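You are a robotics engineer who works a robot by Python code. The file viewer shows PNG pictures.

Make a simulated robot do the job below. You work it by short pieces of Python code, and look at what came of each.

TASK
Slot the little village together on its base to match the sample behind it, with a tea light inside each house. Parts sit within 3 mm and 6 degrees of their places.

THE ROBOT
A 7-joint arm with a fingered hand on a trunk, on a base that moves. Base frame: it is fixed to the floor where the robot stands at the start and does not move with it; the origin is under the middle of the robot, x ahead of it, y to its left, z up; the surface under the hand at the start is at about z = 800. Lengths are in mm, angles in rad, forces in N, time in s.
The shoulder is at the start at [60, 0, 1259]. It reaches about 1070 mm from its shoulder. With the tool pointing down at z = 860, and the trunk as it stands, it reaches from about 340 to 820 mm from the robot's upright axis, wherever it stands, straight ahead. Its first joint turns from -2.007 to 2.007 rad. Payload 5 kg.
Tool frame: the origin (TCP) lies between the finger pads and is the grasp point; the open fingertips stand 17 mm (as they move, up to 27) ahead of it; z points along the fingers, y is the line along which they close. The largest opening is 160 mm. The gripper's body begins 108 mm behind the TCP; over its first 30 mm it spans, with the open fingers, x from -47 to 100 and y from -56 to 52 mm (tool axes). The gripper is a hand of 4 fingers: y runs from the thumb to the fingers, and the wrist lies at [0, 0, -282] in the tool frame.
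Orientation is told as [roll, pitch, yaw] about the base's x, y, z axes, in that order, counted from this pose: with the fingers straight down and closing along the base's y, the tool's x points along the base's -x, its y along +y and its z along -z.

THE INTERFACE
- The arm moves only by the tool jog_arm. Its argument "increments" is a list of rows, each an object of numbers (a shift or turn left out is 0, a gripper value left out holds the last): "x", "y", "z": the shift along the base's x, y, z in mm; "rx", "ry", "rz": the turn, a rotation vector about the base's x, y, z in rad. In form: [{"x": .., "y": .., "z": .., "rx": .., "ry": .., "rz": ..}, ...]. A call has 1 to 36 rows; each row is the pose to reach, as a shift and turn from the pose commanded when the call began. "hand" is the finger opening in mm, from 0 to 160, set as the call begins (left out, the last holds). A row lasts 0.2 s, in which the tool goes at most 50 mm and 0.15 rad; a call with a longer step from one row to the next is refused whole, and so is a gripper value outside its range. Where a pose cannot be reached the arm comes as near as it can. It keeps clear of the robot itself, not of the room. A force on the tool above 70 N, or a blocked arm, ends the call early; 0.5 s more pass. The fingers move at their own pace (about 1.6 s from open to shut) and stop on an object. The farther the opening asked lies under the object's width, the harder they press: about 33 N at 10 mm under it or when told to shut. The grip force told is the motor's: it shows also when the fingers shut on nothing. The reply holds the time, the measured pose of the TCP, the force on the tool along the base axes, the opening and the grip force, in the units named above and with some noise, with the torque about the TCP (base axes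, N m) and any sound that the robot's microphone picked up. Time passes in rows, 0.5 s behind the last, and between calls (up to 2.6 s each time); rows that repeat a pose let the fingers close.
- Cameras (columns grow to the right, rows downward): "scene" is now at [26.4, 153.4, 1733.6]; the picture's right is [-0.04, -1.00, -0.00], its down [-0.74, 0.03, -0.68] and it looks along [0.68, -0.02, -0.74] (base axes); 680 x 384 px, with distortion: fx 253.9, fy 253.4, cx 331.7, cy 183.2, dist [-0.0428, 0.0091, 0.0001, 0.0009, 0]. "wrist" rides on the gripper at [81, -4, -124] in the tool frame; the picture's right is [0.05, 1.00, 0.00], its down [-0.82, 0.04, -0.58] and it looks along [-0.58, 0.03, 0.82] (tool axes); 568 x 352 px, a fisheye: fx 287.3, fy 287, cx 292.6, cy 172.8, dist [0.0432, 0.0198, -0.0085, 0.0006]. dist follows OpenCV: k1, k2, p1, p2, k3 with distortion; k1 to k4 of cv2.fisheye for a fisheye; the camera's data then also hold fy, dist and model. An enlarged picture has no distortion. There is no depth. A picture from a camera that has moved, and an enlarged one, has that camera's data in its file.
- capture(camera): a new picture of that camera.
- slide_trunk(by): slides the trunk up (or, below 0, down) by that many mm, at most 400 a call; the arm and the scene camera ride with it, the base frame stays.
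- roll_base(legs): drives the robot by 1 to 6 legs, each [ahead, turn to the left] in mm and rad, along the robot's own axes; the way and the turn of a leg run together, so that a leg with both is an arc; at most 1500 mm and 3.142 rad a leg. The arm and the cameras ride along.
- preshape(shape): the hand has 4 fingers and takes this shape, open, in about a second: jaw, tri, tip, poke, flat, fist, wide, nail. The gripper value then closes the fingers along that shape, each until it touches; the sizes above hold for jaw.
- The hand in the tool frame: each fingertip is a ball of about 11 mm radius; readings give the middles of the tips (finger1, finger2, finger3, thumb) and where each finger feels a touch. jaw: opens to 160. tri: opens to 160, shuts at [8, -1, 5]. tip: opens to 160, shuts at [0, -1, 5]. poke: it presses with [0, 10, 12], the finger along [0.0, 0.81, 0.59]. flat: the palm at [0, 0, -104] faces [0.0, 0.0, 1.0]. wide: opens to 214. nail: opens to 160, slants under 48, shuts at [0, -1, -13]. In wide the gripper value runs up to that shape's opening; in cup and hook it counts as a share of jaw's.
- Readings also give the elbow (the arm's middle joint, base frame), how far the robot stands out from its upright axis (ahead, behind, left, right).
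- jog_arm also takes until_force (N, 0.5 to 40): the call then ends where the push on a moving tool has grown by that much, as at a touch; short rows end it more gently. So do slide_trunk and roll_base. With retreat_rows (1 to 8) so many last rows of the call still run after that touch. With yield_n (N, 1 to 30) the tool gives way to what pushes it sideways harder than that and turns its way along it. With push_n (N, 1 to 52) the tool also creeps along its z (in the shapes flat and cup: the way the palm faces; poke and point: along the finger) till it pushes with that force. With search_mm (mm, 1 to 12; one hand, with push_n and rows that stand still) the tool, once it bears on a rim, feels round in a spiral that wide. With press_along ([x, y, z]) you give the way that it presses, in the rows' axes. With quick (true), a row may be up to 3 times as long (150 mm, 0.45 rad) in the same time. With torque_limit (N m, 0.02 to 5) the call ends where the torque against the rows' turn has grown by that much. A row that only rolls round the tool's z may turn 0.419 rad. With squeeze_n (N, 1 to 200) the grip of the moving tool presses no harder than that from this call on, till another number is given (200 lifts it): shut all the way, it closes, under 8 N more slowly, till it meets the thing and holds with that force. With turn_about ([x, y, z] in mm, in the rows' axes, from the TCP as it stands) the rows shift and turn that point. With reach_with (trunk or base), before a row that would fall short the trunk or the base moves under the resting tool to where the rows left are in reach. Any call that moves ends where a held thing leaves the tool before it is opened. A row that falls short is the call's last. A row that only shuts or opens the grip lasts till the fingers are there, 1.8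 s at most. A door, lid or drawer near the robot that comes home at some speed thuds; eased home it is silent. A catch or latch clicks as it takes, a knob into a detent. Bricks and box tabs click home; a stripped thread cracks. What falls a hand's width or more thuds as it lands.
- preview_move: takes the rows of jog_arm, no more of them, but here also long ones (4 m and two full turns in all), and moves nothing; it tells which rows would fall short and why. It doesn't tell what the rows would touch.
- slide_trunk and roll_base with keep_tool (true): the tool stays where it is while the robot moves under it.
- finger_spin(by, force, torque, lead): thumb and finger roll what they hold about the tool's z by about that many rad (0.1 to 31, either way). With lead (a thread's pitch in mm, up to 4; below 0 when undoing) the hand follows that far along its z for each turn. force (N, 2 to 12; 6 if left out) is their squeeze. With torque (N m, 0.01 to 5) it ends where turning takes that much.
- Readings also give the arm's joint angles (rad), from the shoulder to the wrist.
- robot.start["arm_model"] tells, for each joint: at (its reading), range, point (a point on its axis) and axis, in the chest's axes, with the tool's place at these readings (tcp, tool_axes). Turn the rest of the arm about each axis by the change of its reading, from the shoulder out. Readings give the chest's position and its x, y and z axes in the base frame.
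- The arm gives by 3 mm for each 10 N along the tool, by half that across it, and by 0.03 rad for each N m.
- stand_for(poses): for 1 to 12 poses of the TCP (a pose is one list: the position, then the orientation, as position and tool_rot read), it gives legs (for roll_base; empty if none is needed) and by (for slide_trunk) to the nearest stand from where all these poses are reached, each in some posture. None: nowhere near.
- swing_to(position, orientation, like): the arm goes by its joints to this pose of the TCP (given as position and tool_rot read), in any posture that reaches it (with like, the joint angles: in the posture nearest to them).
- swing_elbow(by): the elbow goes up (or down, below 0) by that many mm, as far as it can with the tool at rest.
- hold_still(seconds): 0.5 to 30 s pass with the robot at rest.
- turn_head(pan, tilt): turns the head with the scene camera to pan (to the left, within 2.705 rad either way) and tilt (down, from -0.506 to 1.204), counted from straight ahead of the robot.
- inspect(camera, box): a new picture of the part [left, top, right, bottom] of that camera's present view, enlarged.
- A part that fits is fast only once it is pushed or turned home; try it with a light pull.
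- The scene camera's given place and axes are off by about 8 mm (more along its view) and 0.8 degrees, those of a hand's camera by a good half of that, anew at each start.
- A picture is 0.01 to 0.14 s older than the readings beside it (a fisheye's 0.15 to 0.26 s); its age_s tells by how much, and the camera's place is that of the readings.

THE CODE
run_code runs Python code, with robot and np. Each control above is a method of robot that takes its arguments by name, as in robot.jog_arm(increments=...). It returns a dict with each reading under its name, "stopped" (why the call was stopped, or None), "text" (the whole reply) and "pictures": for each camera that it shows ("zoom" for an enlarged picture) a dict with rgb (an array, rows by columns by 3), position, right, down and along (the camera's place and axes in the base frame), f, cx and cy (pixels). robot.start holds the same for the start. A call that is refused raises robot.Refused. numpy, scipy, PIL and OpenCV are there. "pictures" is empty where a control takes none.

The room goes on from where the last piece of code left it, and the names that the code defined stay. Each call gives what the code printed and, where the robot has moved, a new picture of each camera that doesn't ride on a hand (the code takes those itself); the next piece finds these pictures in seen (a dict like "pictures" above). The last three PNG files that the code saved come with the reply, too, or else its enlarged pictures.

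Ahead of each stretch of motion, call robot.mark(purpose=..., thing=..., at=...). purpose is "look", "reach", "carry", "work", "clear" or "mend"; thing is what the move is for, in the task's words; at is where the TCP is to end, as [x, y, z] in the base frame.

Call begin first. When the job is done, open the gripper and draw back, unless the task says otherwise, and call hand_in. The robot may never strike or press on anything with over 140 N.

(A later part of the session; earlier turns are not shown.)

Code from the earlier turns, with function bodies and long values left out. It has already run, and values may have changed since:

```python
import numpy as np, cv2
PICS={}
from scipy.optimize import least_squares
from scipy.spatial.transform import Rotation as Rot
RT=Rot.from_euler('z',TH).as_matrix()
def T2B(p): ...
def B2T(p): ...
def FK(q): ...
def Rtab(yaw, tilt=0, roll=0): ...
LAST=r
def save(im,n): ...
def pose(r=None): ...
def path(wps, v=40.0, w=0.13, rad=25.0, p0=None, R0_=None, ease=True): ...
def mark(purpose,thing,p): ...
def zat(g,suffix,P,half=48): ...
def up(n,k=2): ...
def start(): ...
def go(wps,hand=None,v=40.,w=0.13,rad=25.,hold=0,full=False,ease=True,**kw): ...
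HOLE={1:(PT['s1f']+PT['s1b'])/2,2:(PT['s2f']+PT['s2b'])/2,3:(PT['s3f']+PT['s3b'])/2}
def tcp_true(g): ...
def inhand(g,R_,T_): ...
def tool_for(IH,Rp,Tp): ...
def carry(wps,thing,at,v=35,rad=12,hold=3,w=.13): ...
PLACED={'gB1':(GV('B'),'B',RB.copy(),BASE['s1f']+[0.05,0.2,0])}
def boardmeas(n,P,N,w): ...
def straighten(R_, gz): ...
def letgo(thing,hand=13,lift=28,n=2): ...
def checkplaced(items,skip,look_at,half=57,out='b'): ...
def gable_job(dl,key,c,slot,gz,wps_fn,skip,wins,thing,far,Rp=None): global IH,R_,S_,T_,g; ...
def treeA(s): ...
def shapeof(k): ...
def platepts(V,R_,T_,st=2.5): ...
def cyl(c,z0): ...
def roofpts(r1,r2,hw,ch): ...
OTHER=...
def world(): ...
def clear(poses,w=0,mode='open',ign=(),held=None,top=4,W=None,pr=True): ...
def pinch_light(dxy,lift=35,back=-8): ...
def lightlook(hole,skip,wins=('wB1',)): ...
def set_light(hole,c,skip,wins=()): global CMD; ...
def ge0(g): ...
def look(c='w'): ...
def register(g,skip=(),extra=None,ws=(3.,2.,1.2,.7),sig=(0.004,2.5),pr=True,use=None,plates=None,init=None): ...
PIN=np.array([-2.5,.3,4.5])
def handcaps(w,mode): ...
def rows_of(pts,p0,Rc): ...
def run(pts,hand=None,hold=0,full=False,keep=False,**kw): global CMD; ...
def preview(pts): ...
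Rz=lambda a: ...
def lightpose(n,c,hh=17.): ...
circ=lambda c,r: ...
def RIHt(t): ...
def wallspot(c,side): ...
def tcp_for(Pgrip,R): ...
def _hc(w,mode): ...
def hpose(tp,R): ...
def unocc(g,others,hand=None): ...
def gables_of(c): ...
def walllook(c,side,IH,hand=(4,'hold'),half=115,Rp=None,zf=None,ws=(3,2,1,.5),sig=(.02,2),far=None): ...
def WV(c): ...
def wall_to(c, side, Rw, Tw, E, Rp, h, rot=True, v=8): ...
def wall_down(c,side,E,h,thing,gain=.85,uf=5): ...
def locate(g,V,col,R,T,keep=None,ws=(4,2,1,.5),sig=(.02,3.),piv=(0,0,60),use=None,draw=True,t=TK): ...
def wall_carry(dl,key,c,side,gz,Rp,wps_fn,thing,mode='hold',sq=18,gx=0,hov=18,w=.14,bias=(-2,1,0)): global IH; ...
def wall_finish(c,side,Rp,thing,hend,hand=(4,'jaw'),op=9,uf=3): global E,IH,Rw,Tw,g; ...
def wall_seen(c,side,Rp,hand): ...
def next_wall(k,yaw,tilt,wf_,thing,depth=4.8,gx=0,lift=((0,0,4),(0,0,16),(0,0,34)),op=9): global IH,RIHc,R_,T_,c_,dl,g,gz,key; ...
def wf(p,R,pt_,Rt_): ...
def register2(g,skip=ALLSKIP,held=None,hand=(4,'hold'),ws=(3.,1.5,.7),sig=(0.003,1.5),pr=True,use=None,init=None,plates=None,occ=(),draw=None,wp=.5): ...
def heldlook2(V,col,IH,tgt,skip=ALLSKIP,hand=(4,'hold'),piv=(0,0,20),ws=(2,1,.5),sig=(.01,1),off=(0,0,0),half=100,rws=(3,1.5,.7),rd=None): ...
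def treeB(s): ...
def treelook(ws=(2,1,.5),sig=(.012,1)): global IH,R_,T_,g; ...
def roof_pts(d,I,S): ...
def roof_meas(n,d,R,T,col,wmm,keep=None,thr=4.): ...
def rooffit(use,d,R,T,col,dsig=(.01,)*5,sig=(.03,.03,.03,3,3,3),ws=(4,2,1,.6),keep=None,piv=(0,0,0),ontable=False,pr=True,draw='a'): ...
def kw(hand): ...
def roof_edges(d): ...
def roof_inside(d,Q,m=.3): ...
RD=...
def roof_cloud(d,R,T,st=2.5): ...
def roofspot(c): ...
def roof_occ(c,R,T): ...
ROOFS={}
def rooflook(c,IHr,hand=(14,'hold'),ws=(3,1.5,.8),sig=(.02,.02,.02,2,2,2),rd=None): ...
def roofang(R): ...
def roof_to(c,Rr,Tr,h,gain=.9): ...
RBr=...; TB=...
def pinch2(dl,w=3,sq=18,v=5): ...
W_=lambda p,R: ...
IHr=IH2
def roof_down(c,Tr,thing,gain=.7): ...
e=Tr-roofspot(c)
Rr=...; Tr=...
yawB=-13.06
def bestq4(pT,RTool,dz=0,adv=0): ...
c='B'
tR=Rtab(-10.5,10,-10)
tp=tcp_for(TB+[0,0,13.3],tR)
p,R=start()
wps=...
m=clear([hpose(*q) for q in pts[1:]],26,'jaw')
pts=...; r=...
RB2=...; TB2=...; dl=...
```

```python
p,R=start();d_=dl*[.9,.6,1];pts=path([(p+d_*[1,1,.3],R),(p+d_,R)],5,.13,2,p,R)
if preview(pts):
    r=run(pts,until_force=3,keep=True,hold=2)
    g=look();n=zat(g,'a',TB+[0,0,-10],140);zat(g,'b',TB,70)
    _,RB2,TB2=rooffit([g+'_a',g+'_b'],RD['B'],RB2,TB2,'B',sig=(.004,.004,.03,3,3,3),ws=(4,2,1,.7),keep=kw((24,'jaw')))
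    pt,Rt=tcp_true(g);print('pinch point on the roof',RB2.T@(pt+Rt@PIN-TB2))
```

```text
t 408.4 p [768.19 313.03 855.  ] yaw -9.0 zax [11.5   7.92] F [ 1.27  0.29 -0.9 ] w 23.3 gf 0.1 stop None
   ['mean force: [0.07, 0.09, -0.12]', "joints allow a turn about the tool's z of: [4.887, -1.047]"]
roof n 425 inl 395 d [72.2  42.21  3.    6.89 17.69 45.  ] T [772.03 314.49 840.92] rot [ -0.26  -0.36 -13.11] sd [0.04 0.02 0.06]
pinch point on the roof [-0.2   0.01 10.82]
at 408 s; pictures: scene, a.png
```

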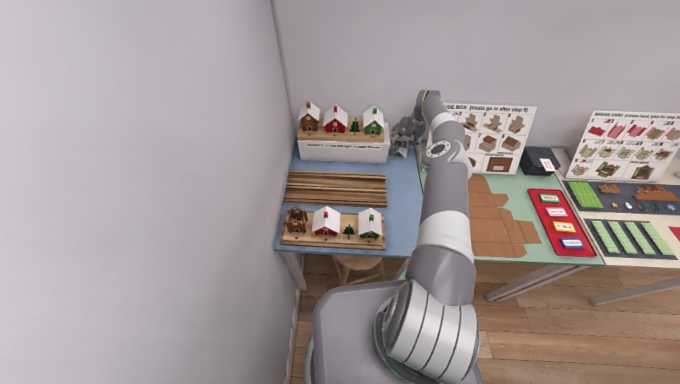

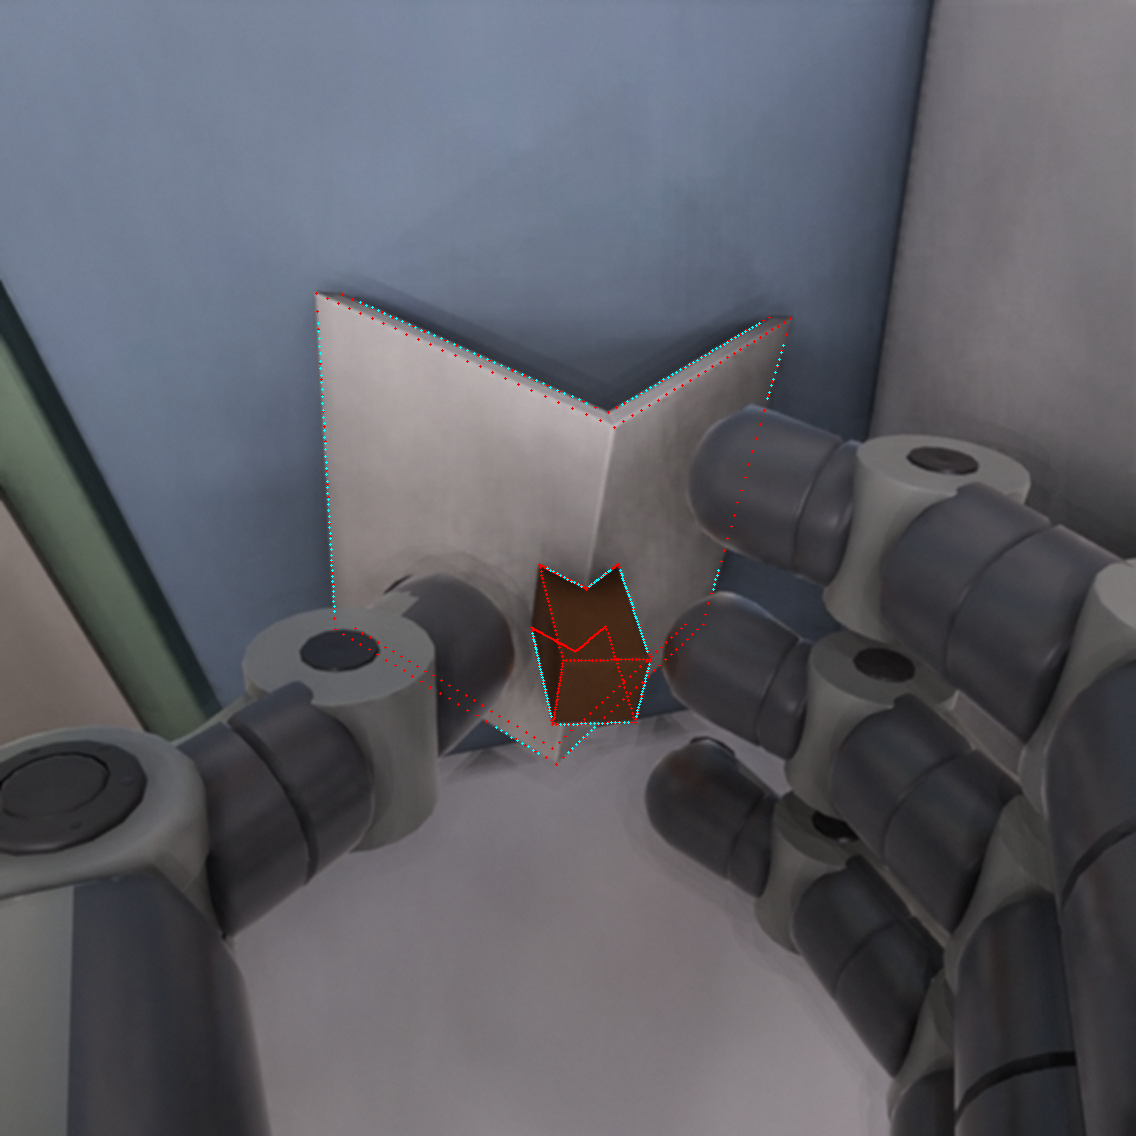

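```python
p,R=start();run([(p+[0,0,1.8],R)],keep=True,hold=1)
g=look();n=zat(g,'a',TB+[0,0,-10],140);zat(g,'b',TB,70)
_,RB2,TB2=rooffit([g+'_a',g+'_b'],RD['B'],RB2,TB2,'B',sig=(.004,.004,.03,3,3,3),ws=(3,1.5,.7),keep=kw((24,'jaw')))
pt,Rt=tcp_true(g);pp=RB2.T@(pt+Rt@PIN-TB2);print('pinch point on the roof',pp)
if 11.3<pp[2]<14.6 and abs(pp[0])<2.5:
    IHr=inhand(g,RB2,TB2);p,R=start()
    r=run([(p,R)]*2,hand=3,squeeze_n=16,keep=True,full=True)
    if r['grasp_force']>8 and 'touch' in r['text']:
        mark('carry','brown roof',roofspot('B')+[0,0,17])
        r=run([(p+[0,-.5,4],R),(p+[-1,-2,11],R),(p+[-2,-3,17],R)],keep=True,hold=4,full=True)
        g=look();pt,Rt=tcp_true(g);n=zat(g,'a',pt+[0,0,-25],140);zat(g,'b',pt+[0,0,-15],70);save(up(g),'c')
        _,Rr,Tr=rooffit([g+'_a',g+'_b'],RD['B'],Rt@IHr[0],pt+Rt@IHr[1],'B',sig=(.1,.1,.1,2,2,2),ws=(7,5,3,1.5,.7),keep=kw((12,'jaw')),piv=(0,0,13))
        print('pinch point on the roof',Rr.T@(pt+Rt@PIN-Tr))
```

```text
t 408.9 p [769.25 312.41 859.7 ] yaw -9.0 zax [11.5   7.92] F [ 0.07 -0.35  0.7 ] w 23.3 gf 0.0 stop None
   ["joints allow a turn about the tool's z of: [4.887, -1.047]"]
roof n 425 inl 386 d [72.2  42.21  3.    6.89 17.69 45.  ] T [771.72 312.59 841.59] rot [ -0.11  -0.17 -13.09] sd [0.04 0.02 0.06]
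pinch point on the roof [ 0.12  0.23 11.64]
t 410.4 p [769.18 312.48 859.6 ] yaw -9.0 zax [11.5   7.92] F [ 0.15 -0.56  0.3 ] w 7.4 gf 15.9 stop None
   ['mean force: [0.23, 0.04, 0.19]', 'touch: [[33.9, 2.0, 14.4], [-1.5, 10.7, 5.7], -, [1.2, -4.7, 4.1]]', "joints allow a turn about the tool's z of: [4.887, -1.047]"]
   tips [[29.1, 7.0, 6.0], [-0.1, 17.4, 6.3], [-30.1, 6.5, 4.4], [-0.4, -13.8, 3.2]] q [0.543, 1.602, 0.867, 0.433, -1.108, 1.264, -1.857] elbow [ 331.38  322.66 1225.5 ] chestz 1263.2
t 412.2 p [767.64 311.19 875.4 ] yaw -9.0 zax [11.5   7.92] F [-0.49 -0.5  -0.3 ] w 3.4 gf 15.6 stop None
   ['mean force: [-0.21, 0.13, 0.18]', 'touch: [[27.5, 0.2, 14.8], [-0.5, 11.2, 6.4], -, [1.0, -4.2, 4.9]]', "joints allow a turn about the tool's z of: [4.887, -1.222]"]
   tips [[29.3, 3.9, 5.4], [-0.1, 17.4, 6.3], [-30.0, 3.1, 3.2], [0.4, -12.7, 3.6]] q [0.571, 1.557, 0.86, 0.501, -1.105, 1.257, -1.831] elbow [ 330.63  310.77 1244.3 ] chestz 1263.2
roof n 360 inl 314 d [72.2  42.21  3.    6.93 17.69 45.  ] T [771.88 314.21 858.21] rot [-3.72 -6.11 -6.38] sd [0.05 0.03 0.06]
pinch point on the roof [ 0.03 -3.48 12.45]
at 412 s; pictures: scene, c.png, a.png
```

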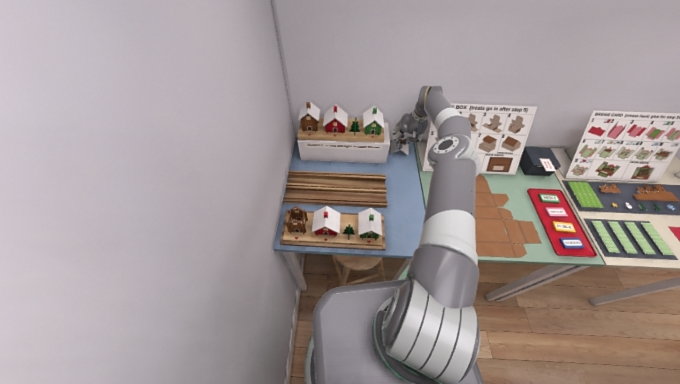

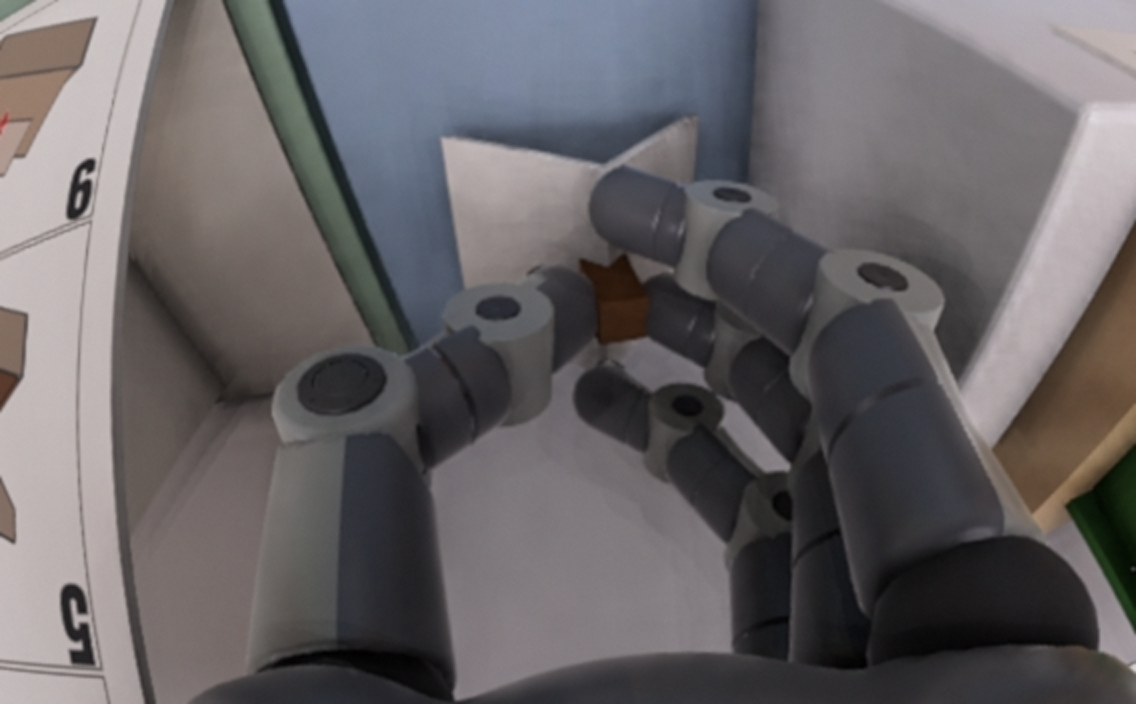

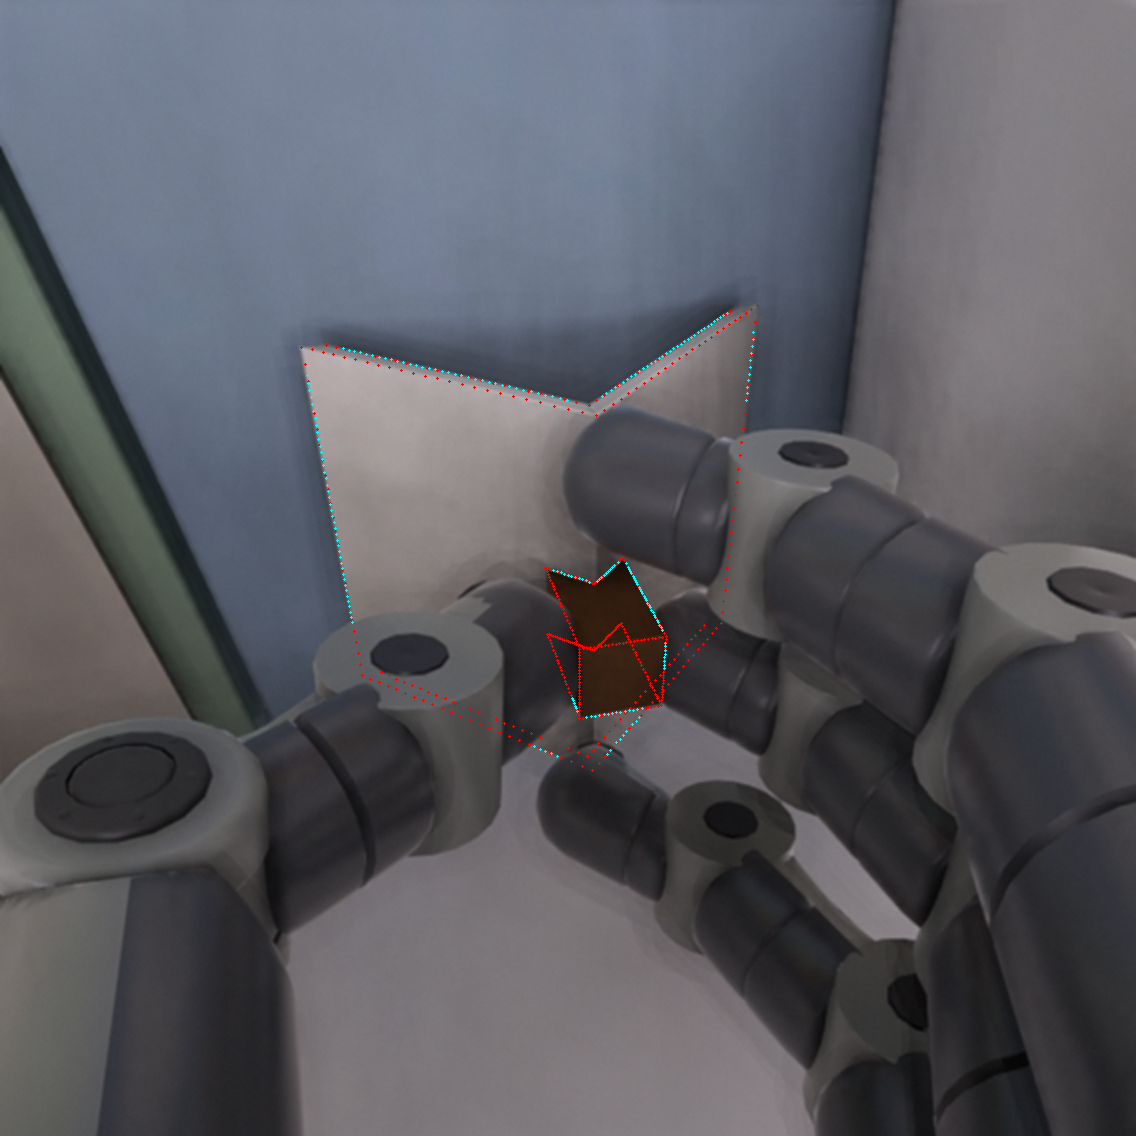

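```python
IHr=inhand(g,Rr,Tr)
g=look();pt,Rt=tcp_true(g);n=zat(g,'a',pt+[0,0,-25],140);zat(g,'b',pt+[0,0,-15],70)
_,Rr,Tr=rooffit([g+'_a',g+'_b'],RD['B'],Rt@IHr[0],pt+Rt@IHr[1],'B',sig=(.05,.05,.05,2,2,2),ws=(4,2,1,.7),keep=kw((12,'jaw')),piv=(0,0,13))
IH2=inhand(g,Rr,Tr);print('creep',IH2[1]-IHr[1],np.degrees(Rot.from_matrix(IH2[0]@IHr[0].T).as_rotvec()));IHr=IH2
print(Rr.T@(pt+Rt@PIN-Tr))
pt_,Rt_=tool_for(IHr,np.eye(3),roofspot(c)+[0,0,12]);pt_=pt_+[0,-.5,0];print(pt_,Rt_)
W_=lambda p,R:[(p+[-20,-4,22],R),(p+[-130,0,75],R),(np.array([500,560,1000.]),Rt_),(pt_+[80,-14,46],Rt_),(pt_+[8,0,34],Rt_),(pt_+[0,0,16],Rt_),(pt_,Rt_)]
p,R=start();pts=path(W_(p,R),8,.033,12,p,R);m=clear([hpose(*q) for q in pts],14,'jaw',ign=('roofB',),held=roof_cloud(RD[c],*IHr)-[PIN[0],0,0],top=7)
clear([hpose(pt_+[0,0,z],Rt_) for z in(-12,0,18)],28,'jaw',ign=('roofB',));print(preview(path(W_(p,R),30,.13,12,p,R)))
```

```text
roof n 360 inl 317 d [72.2  42.21  3.    6.93 17.69 45.  ] T [771.88 314.22 858.23] rot [-3.71 -6.13 -6.38] sd [0.04 0.03 0.07]
creep [ 0.01  0.   -0.01] [-0.   -0.02 -0.01]
[ 0.04 -3.47 12.44]
[338.82 736.9  957.29] [[-0.99  0.06  0.08]
 [ 0.08  0.97  0.22]
 [-0.07  0.23 -0.97]]
  clr [('PgB1', 8.1, 'held', 94), ('PgB2', 8.2, 'held', 94), ('board', 11.6, [-28, -33, -127], 3), ('PwB1', 13.0, 'held', 94), ('PwB2', 13.7, 'held', 94), ('table', 14.1, 'held', 0), ('box', 14.6, [30, 49, -51], 0)]
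  clr [('PgB1', 17.1, [30, 24, 6], 0), ('PgB2', 17.4, [-30, 24, 6], 0), ('PwB2', 32.2, [0, -26, 4], 0), ('wall', 37.2, [30, 52, -53], 0)]
True
at 412 s; pictures: scene, a.png
```

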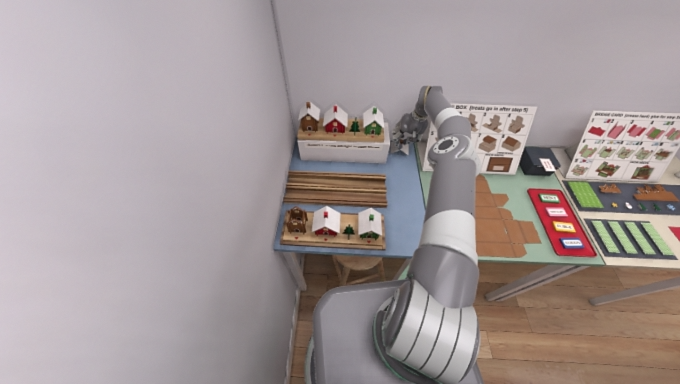

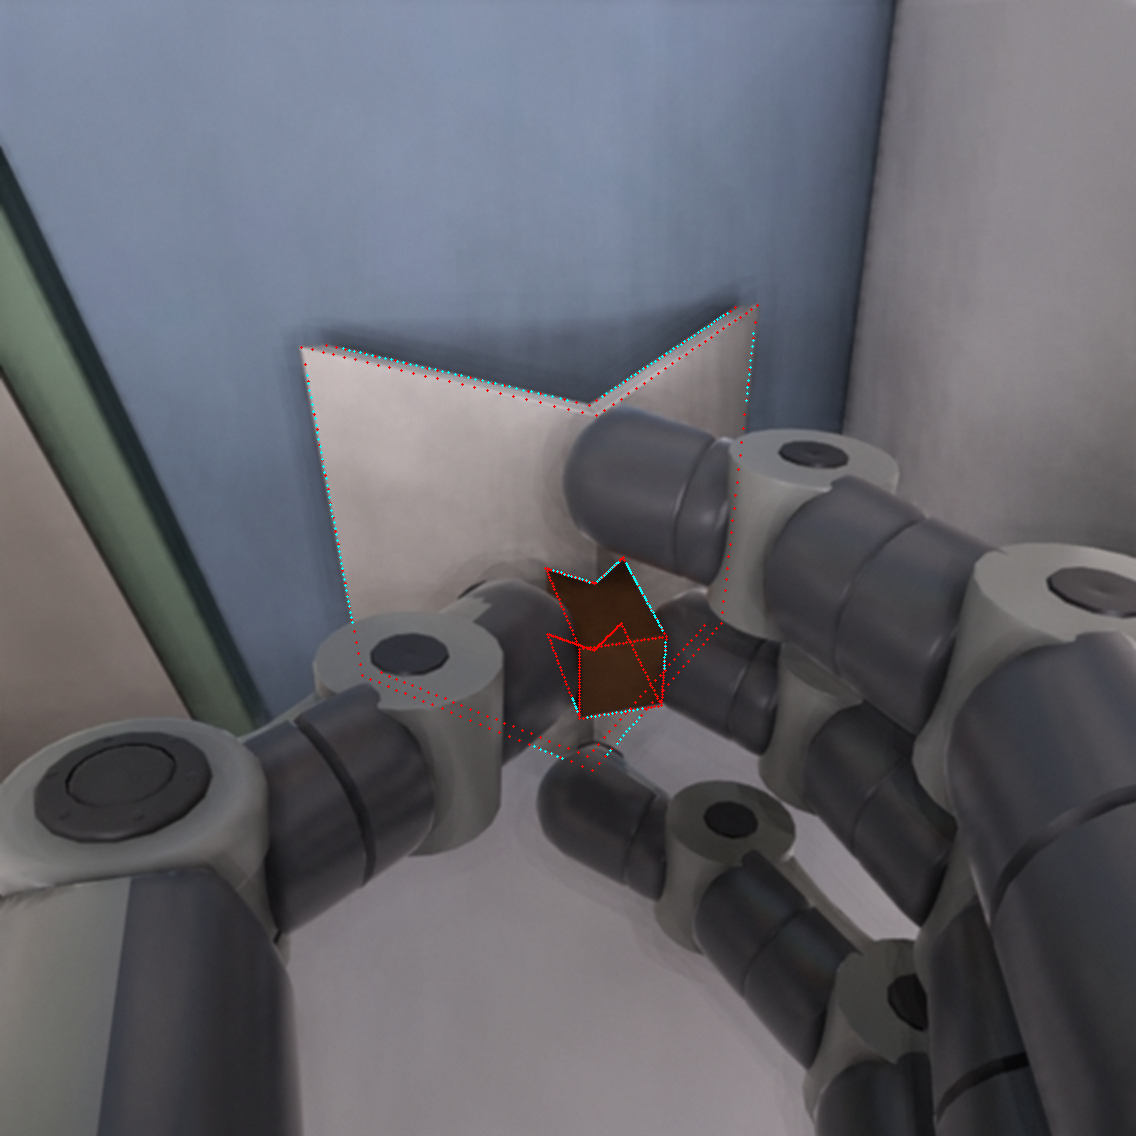

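```python
r=carry(W_(p,R),'brown roof',pt_-[0,0,12],v=30);OTHER.pop('roofB')
print([l for l in r['text'].split('\n') if l.startswith('touch')])
g,Rr,Tr=rooflook(c,IHr,hand=(12,'jaw'),ws=(5,3,1.5,.8),sig=(.05,.05,.05,2,2,2),rd='b');IH2=inhand(g,Rr,Tr);print('creep',IH2[1]-IHr[1],np.degrees(Rot.from_matrix(IH2[0]@IHr[0].T).as_rotvec()));IHr=IH2
```

```text
t 418.2 p [340.2  737.96 953.1 ] yaw -3.5 zax [ 4.52 12.92] F [-0.    0.28 -0.3 ] w 1.9 gf 15.6 stop None
   ['mean force: [0.09, -0.28, -0.5]', 'touch: [[29.5, 0.4, 16.2], [0.1, 9.5, 6.1], -, [0.8, -3.8, 5.0]]', "joints allow a turn about the tool's z of: [5.236, -2.967]"]
   tips [[29.3, 3.9, 5.4], [-0.1, 17.4, 6.3], [-30.2, 1.8, 2.9], [-0.2, -14.1, 3.5]] q [0.374, 0.822, 0.932, 2.183, -1.367, 0.574, -0.047] elbow [ 260.58  405.27 1510.4 ] chestz 1262.8
['touch: [[29.5, 0.4, 16.2], [0.1, 9.5, 6.1], -, [0.8, -3.8, 5.0]]']
w145 n 268 inl 268 pl 631 551 hearts 4 rot [ 0.09 -0.15  0.08] tr [-0.99  0.73  0.  ] sd [0.19 0.19 0.14]
roof n 386 inl 332 d [72.2  42.2   3.    6.94 17.7  45.  ] T [342.02 743.22 936.05] rot [ 3.55 -0.38 -0.49] sd [0.05 0.03 0.08]
  roof off [0.37 1.24 7.33] ang [ 3.55 -0.4  -0.48]
creep [-0.26  0.01  0.11] [-3.43 -0.36  0.67]
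at 418 s; pictures: scene, b.png, a.png
```

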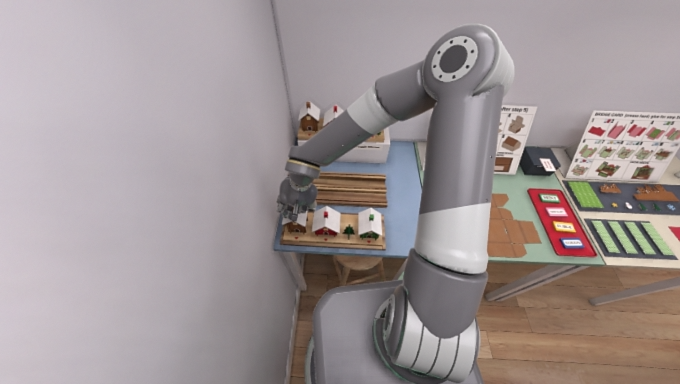

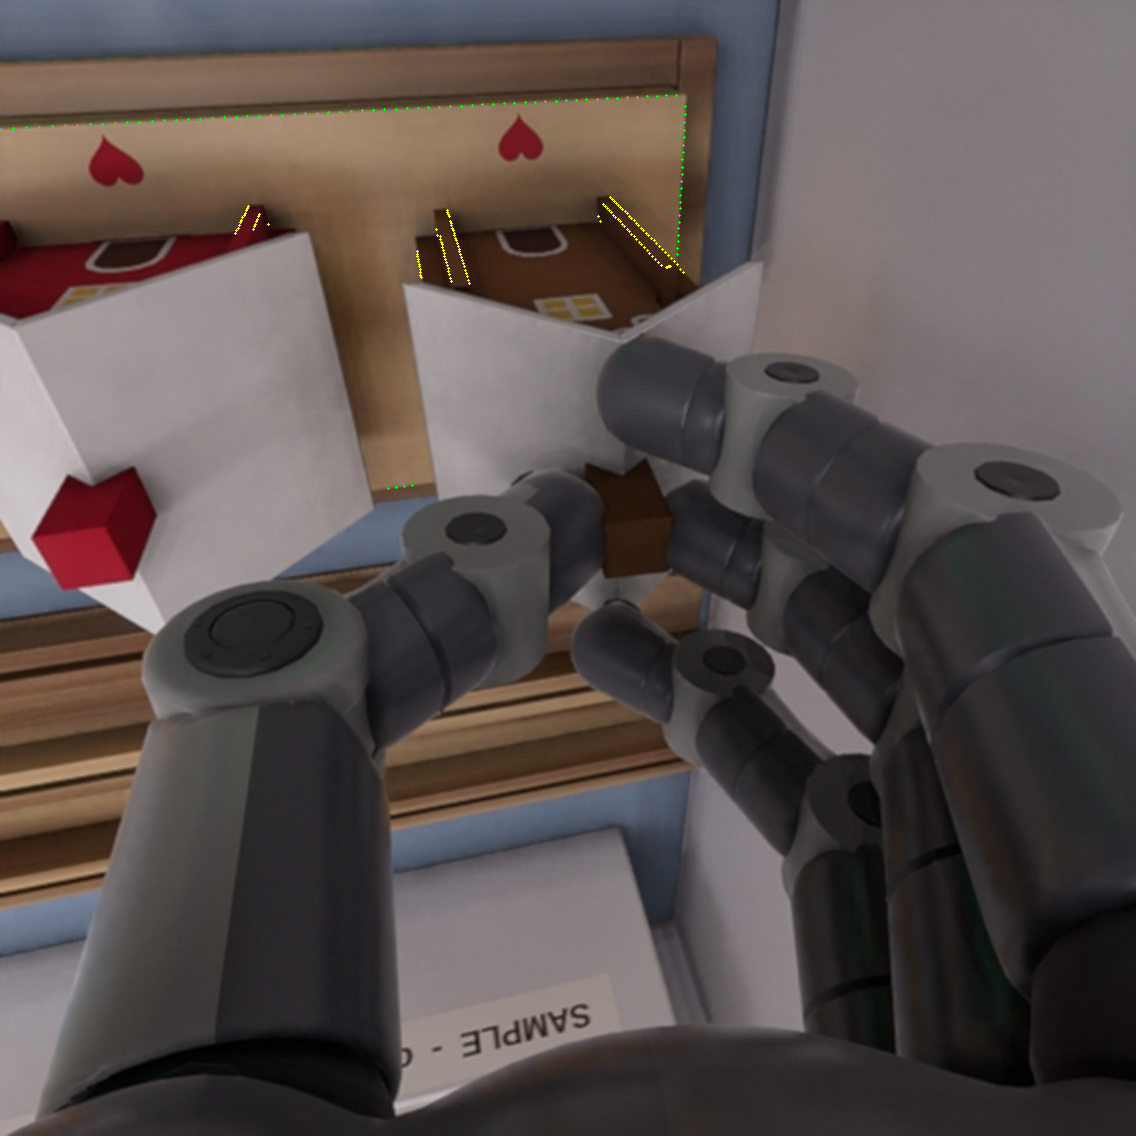

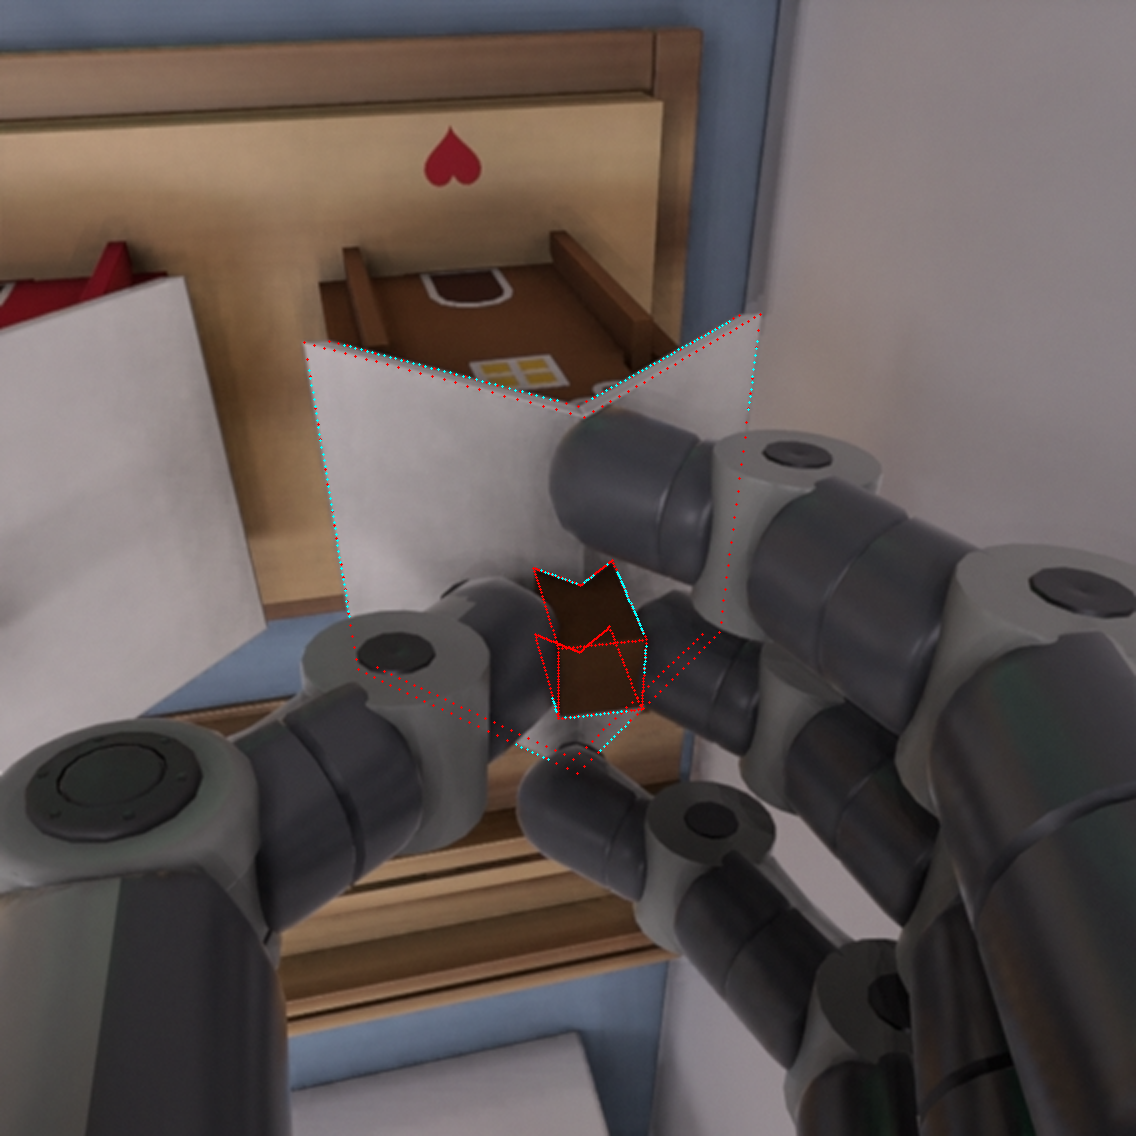

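```python
roof_to(c,Rr,Tr,4.5,gain=.7);g,Rr,Tr=rooflook(c,IHr,hand=(12,'jaw'),sig=(.04,.03,.03,2,2,2));IHr=inhand(g,Rr,Tr)
if np.abs((Tr-roofspot(c))[:2]).max()<2.2 and np.abs(roofang(Rr)).max()<2:
    r=roof_down(c,Tr,'brown roof');g,Rr,Tr=rooflook(c,IHr,hand=(12,'jaw'))
```

```text
t 419.7 p [340.12 739.02 951.3 ] yaw -3.2 zax [4.19 9.38] F [-0.21  0.07 -0.4 ] w 1.8 gf 16.2 stop None
   ['mean force: [-0.07, -0.18, -0.37]', 'touch: [[30.2, 0.8, 15.2], [0.3, 10.2, 5.9], -, [1.1, -3.8, 5.2]]', "joints allow a turn about the tool's z of: [5.236, -2.793]"]
w146 n 273 inl 273 pl 665 544 hearts 4 rot [ 0.09 -0.1   0.08] tr [-0.31  0.76 -0.  ] sd [0.16 0.21 0.14]
roof n 379 inl 329 d [72.2  42.21  3.    6.95 17.7  45.  ] T [341.22 742.42 935.08] rot [ 1.56 -0.02  0.15] sd [0.05 0.03 0.09]
  roof off [-0.44  0.45  6.37] ang [ 1.56 -0.02  0.15]
t 421.9 p [339.92 737.82 947.4 ] yaw -3.2 zax [4.19 9.26] F [0.49 0.64 1.2 ] w 1.2 gf 16.0 stop stopped in row 8: the force on the tool changed by as much as was asked; the commanded pose now lies on the row's line, as far along as the tool got
   ['touch: [[28.5, 1.2, 16.5], [0.5, 10.8, 6.1], -, [0.8, -4.2, 5.2]]', "joints allow a turn about the tool's z of: [5.236, -2.967]", "stopped in row 8: the force on the tool changed by as much as was asked; the commanded pose now lies on the row's line, as far along as the tool got"]
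w147 n 275 inl 275 pl 581 397 hearts 3 rot [ 0.43 -0.12  0.14] tr [-1.27 -0.38 -0.68] sd [0.2  0.23 0.15]
roof n 379 inl 327 d [72.2  42.21  3.    6.95 17.7  44.99] T [340.87 741.62 929.68] rot [ 0.54 -0.61 -0.14] sd [0.05 0.03 0.09]
  roof off [-0.78 -0.35  0.96] ang [ 0.54 -0.61 -0.14]
at 422 s; pictures: scene, a.png
```

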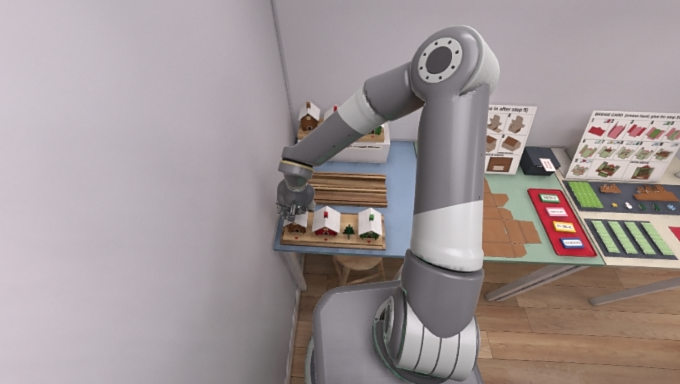

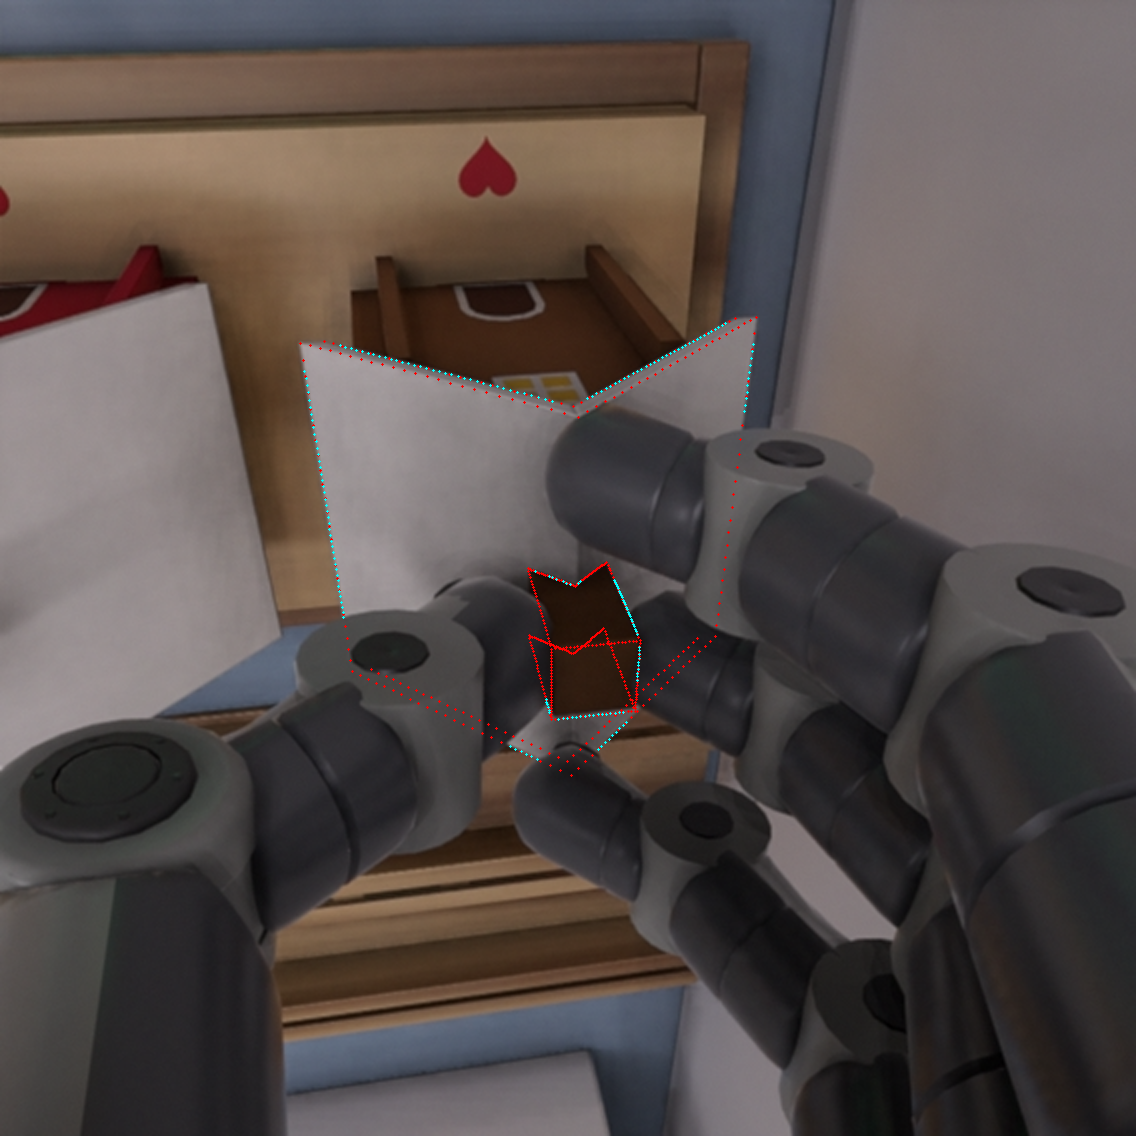

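```python
p,R=start(); print(p, R.round(3))
mark('clear','brown roof',p+[0,0,30])
r=run([(p,R),(p+[0,0,.5],R)],hand=28,keep=True)
p,R=start()
r=run([(p+[0,0,z],R) for z in(3,12,28)],hand=28,keep=True,hold=1)
print(r['text'] if isinstance(r,dict) else r)
import inspect
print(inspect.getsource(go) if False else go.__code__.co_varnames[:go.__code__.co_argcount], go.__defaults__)
print(pose())
```

```text
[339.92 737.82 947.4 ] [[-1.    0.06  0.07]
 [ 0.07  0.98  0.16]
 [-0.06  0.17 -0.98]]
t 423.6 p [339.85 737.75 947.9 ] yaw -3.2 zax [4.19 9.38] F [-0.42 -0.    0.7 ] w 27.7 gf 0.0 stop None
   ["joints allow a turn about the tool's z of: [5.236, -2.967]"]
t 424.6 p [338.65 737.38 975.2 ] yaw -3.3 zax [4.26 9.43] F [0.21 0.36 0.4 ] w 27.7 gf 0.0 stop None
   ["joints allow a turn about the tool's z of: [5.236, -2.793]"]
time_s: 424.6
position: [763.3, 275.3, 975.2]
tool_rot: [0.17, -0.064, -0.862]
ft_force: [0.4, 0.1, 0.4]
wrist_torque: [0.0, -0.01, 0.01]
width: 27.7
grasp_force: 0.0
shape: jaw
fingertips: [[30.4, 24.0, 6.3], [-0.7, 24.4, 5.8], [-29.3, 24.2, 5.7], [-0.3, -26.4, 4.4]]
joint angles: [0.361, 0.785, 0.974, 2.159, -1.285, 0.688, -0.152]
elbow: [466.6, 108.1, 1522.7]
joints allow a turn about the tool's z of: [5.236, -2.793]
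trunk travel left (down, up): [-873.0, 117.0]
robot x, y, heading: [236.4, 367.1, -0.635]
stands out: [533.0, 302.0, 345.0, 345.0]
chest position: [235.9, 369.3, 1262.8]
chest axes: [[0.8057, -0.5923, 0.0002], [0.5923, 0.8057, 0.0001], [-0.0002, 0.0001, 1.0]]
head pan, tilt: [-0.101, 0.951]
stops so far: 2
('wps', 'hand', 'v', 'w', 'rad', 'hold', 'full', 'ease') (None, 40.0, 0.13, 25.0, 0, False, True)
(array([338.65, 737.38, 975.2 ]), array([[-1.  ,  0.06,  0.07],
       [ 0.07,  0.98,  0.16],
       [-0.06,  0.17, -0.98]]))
at 425 s; pictures: scene
```

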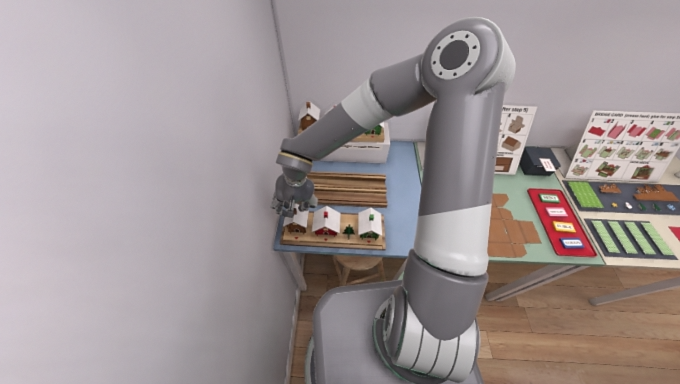

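```python
g=look('w')
print(type(g), g.keys() if isinstance(g,dict) else None)
save(g['rgb'] if isinstance(g,dict) and 'rgb' in g else g,'a')
p,R=start()
for tgt in [(430,330,1050),(380,360,1060),(400,300,1060)]:
    wps=[(p+[0,-20,50],R),(np.array([p[0]+20,600,1065.]),Rtab(0,4,0)),(np.array(tgt,float),Rtab(0,0,0))]
    try:
        pts=path(wps)
        print(len(pts)); print(preview(pts))
    except Exception as e:
        print('err',e)
```

```text
<class 'str'> None
Traceback (most recent call last):
  File "code153", line 3, in <module>
    save(g['rgb'] if isinstance(g,dict) and 'rgb' in g else g,'a')
    ~~~~^^^^^^^^^^^^^^^^^^^^^^^^^^^^^^^^^^^^^^^^^^^^^^^^^^^^^^^^^^
  File "code21", line 42, in save
    def save(im,n): Image.fromarray(im).save(n+'.png')
                    ~~~~~~~~~~~~~~~^^^^
AttributeError: 'str' object has no attribute '__array_interface__'
at 425 s; pictures: none, as the robot has not moved
```

```python
print(type(PICS[g]), PICS[g].keys() if isinstance(PICS[g],dict) else '')
save(up(g),'a')
p,R=start()
for tgt in [(430,330,1050),(380,360,1060),(400,300,1060)]:
    wps=[(p+[0,-15,50],R),(np.array([p[0]+20,600,1065.]),Rtab(0,4,0)),(np.array(tgt,float),Rtab(0,0,0))]
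    try:
        pts=path(wps)
        print(len(pts)); print(preview(pts))
    except Exception as e:
        print('err',repr(e))
```

```text
<class 'dict'> dict_keys(['position', 'right', 'down', 'along', 'f', 'cx', 'cy', 'fy', 'dist', 'model', 'age_s', 'rgb'])
13
True
12
True
14
True
at 425 s; pictures: scene, a.png
```

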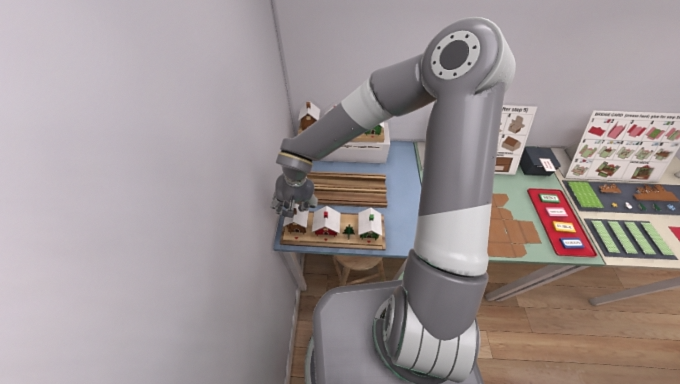

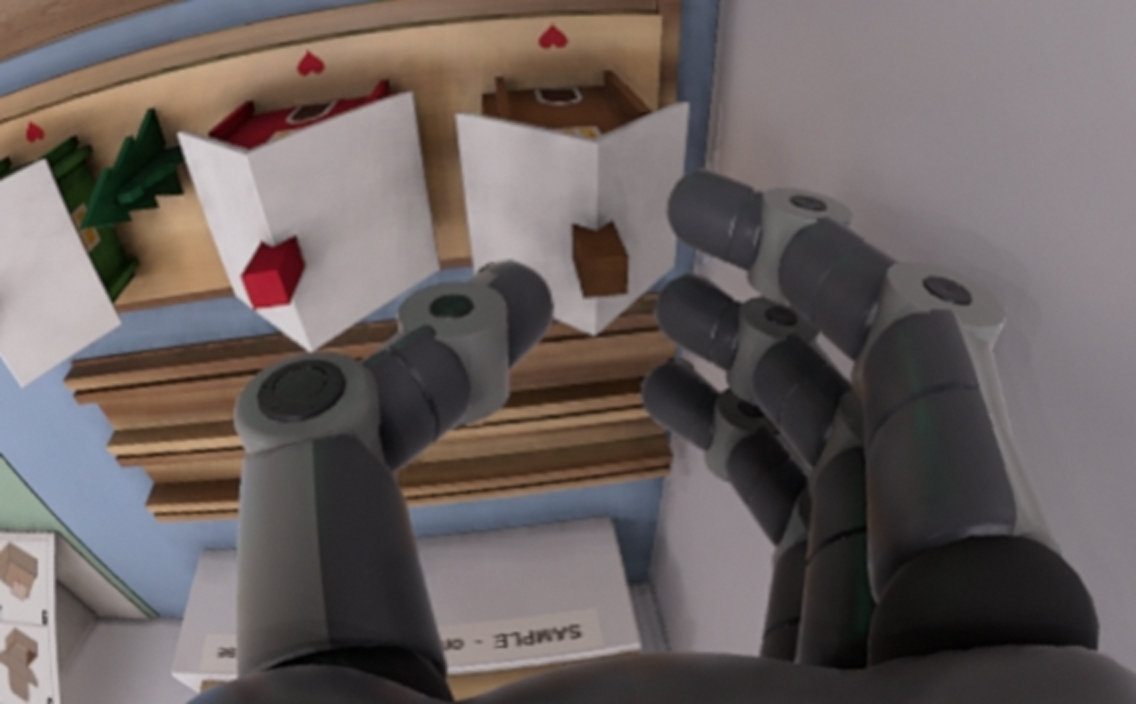

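```python
ROOFS['B']=(np.eye(3),roofspot('B'))
gs=look('s')
n=zat(gs,'r',roofspot('B')+[0,0,-35],34)
h=zat(gs,'h',HOLE[2],57)
print(gs,n,h)
save(np.hstack([PICS[n]['rgb'],PICS[h]['rgb']]),'b')
print(roofspot('B'),roofspot('R'),roofspot('G'))
print(list(PLACED.keys()))
```

```text
s249 s249_r s249_h
[341.65 741.97 928.72] [341.44 632.79 912.72] [341.03 472.01 908.72]
['gB1', 'gB2', 'gR1', 'gR2', 'gG2', 'gG1', 'wG2', 'wR1', 'wR2', 'wB2', 'wB1', 'wG1', 'tA', 'tB']
at 425 s; pictures: b.png
```

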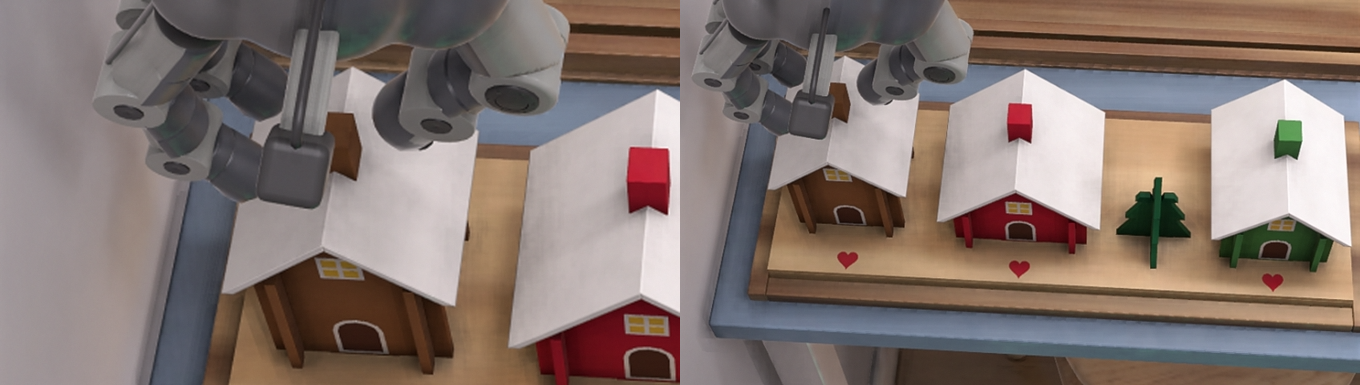

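```python
p,R=start()
tgt=np.array([400,320,1060.])
mark('clear','village',tgt)
r=go([(p+[3,-30,45],R),(np.array([p[0]+20,600,1060.]),Rtab(-2,4,-4)),(tgt,Rtab(0,0,0))],hand=80)
gs=look('s')
zs={}
for c in 'BRG':
    zs[c]=zat(gs,'r'+c,roofspot(c)+[0,0,-35],34)
h=zat(gs,'h',HOLE[2],57)
save(np.vstack([np.hstack([PICS[zs['B']]['rgb'],PICS[zs['R']]['rgb']]),np.hstack([PICS[zs['G']]['rgb'],PICS[h]['rgb']])]),'b')
```

```text
t 427.6 p [ 398.77  322.47 1060.  ] yaw 0.1 zax [-0.23  0.29] F [-0.57  0.42  0.5 ] w 79.0 gf 0.0 stop None
   ["joints allow a turn about the tool's z of: [6.283, -1.571]"]
at 428 s; pictures: scene, b.png
```

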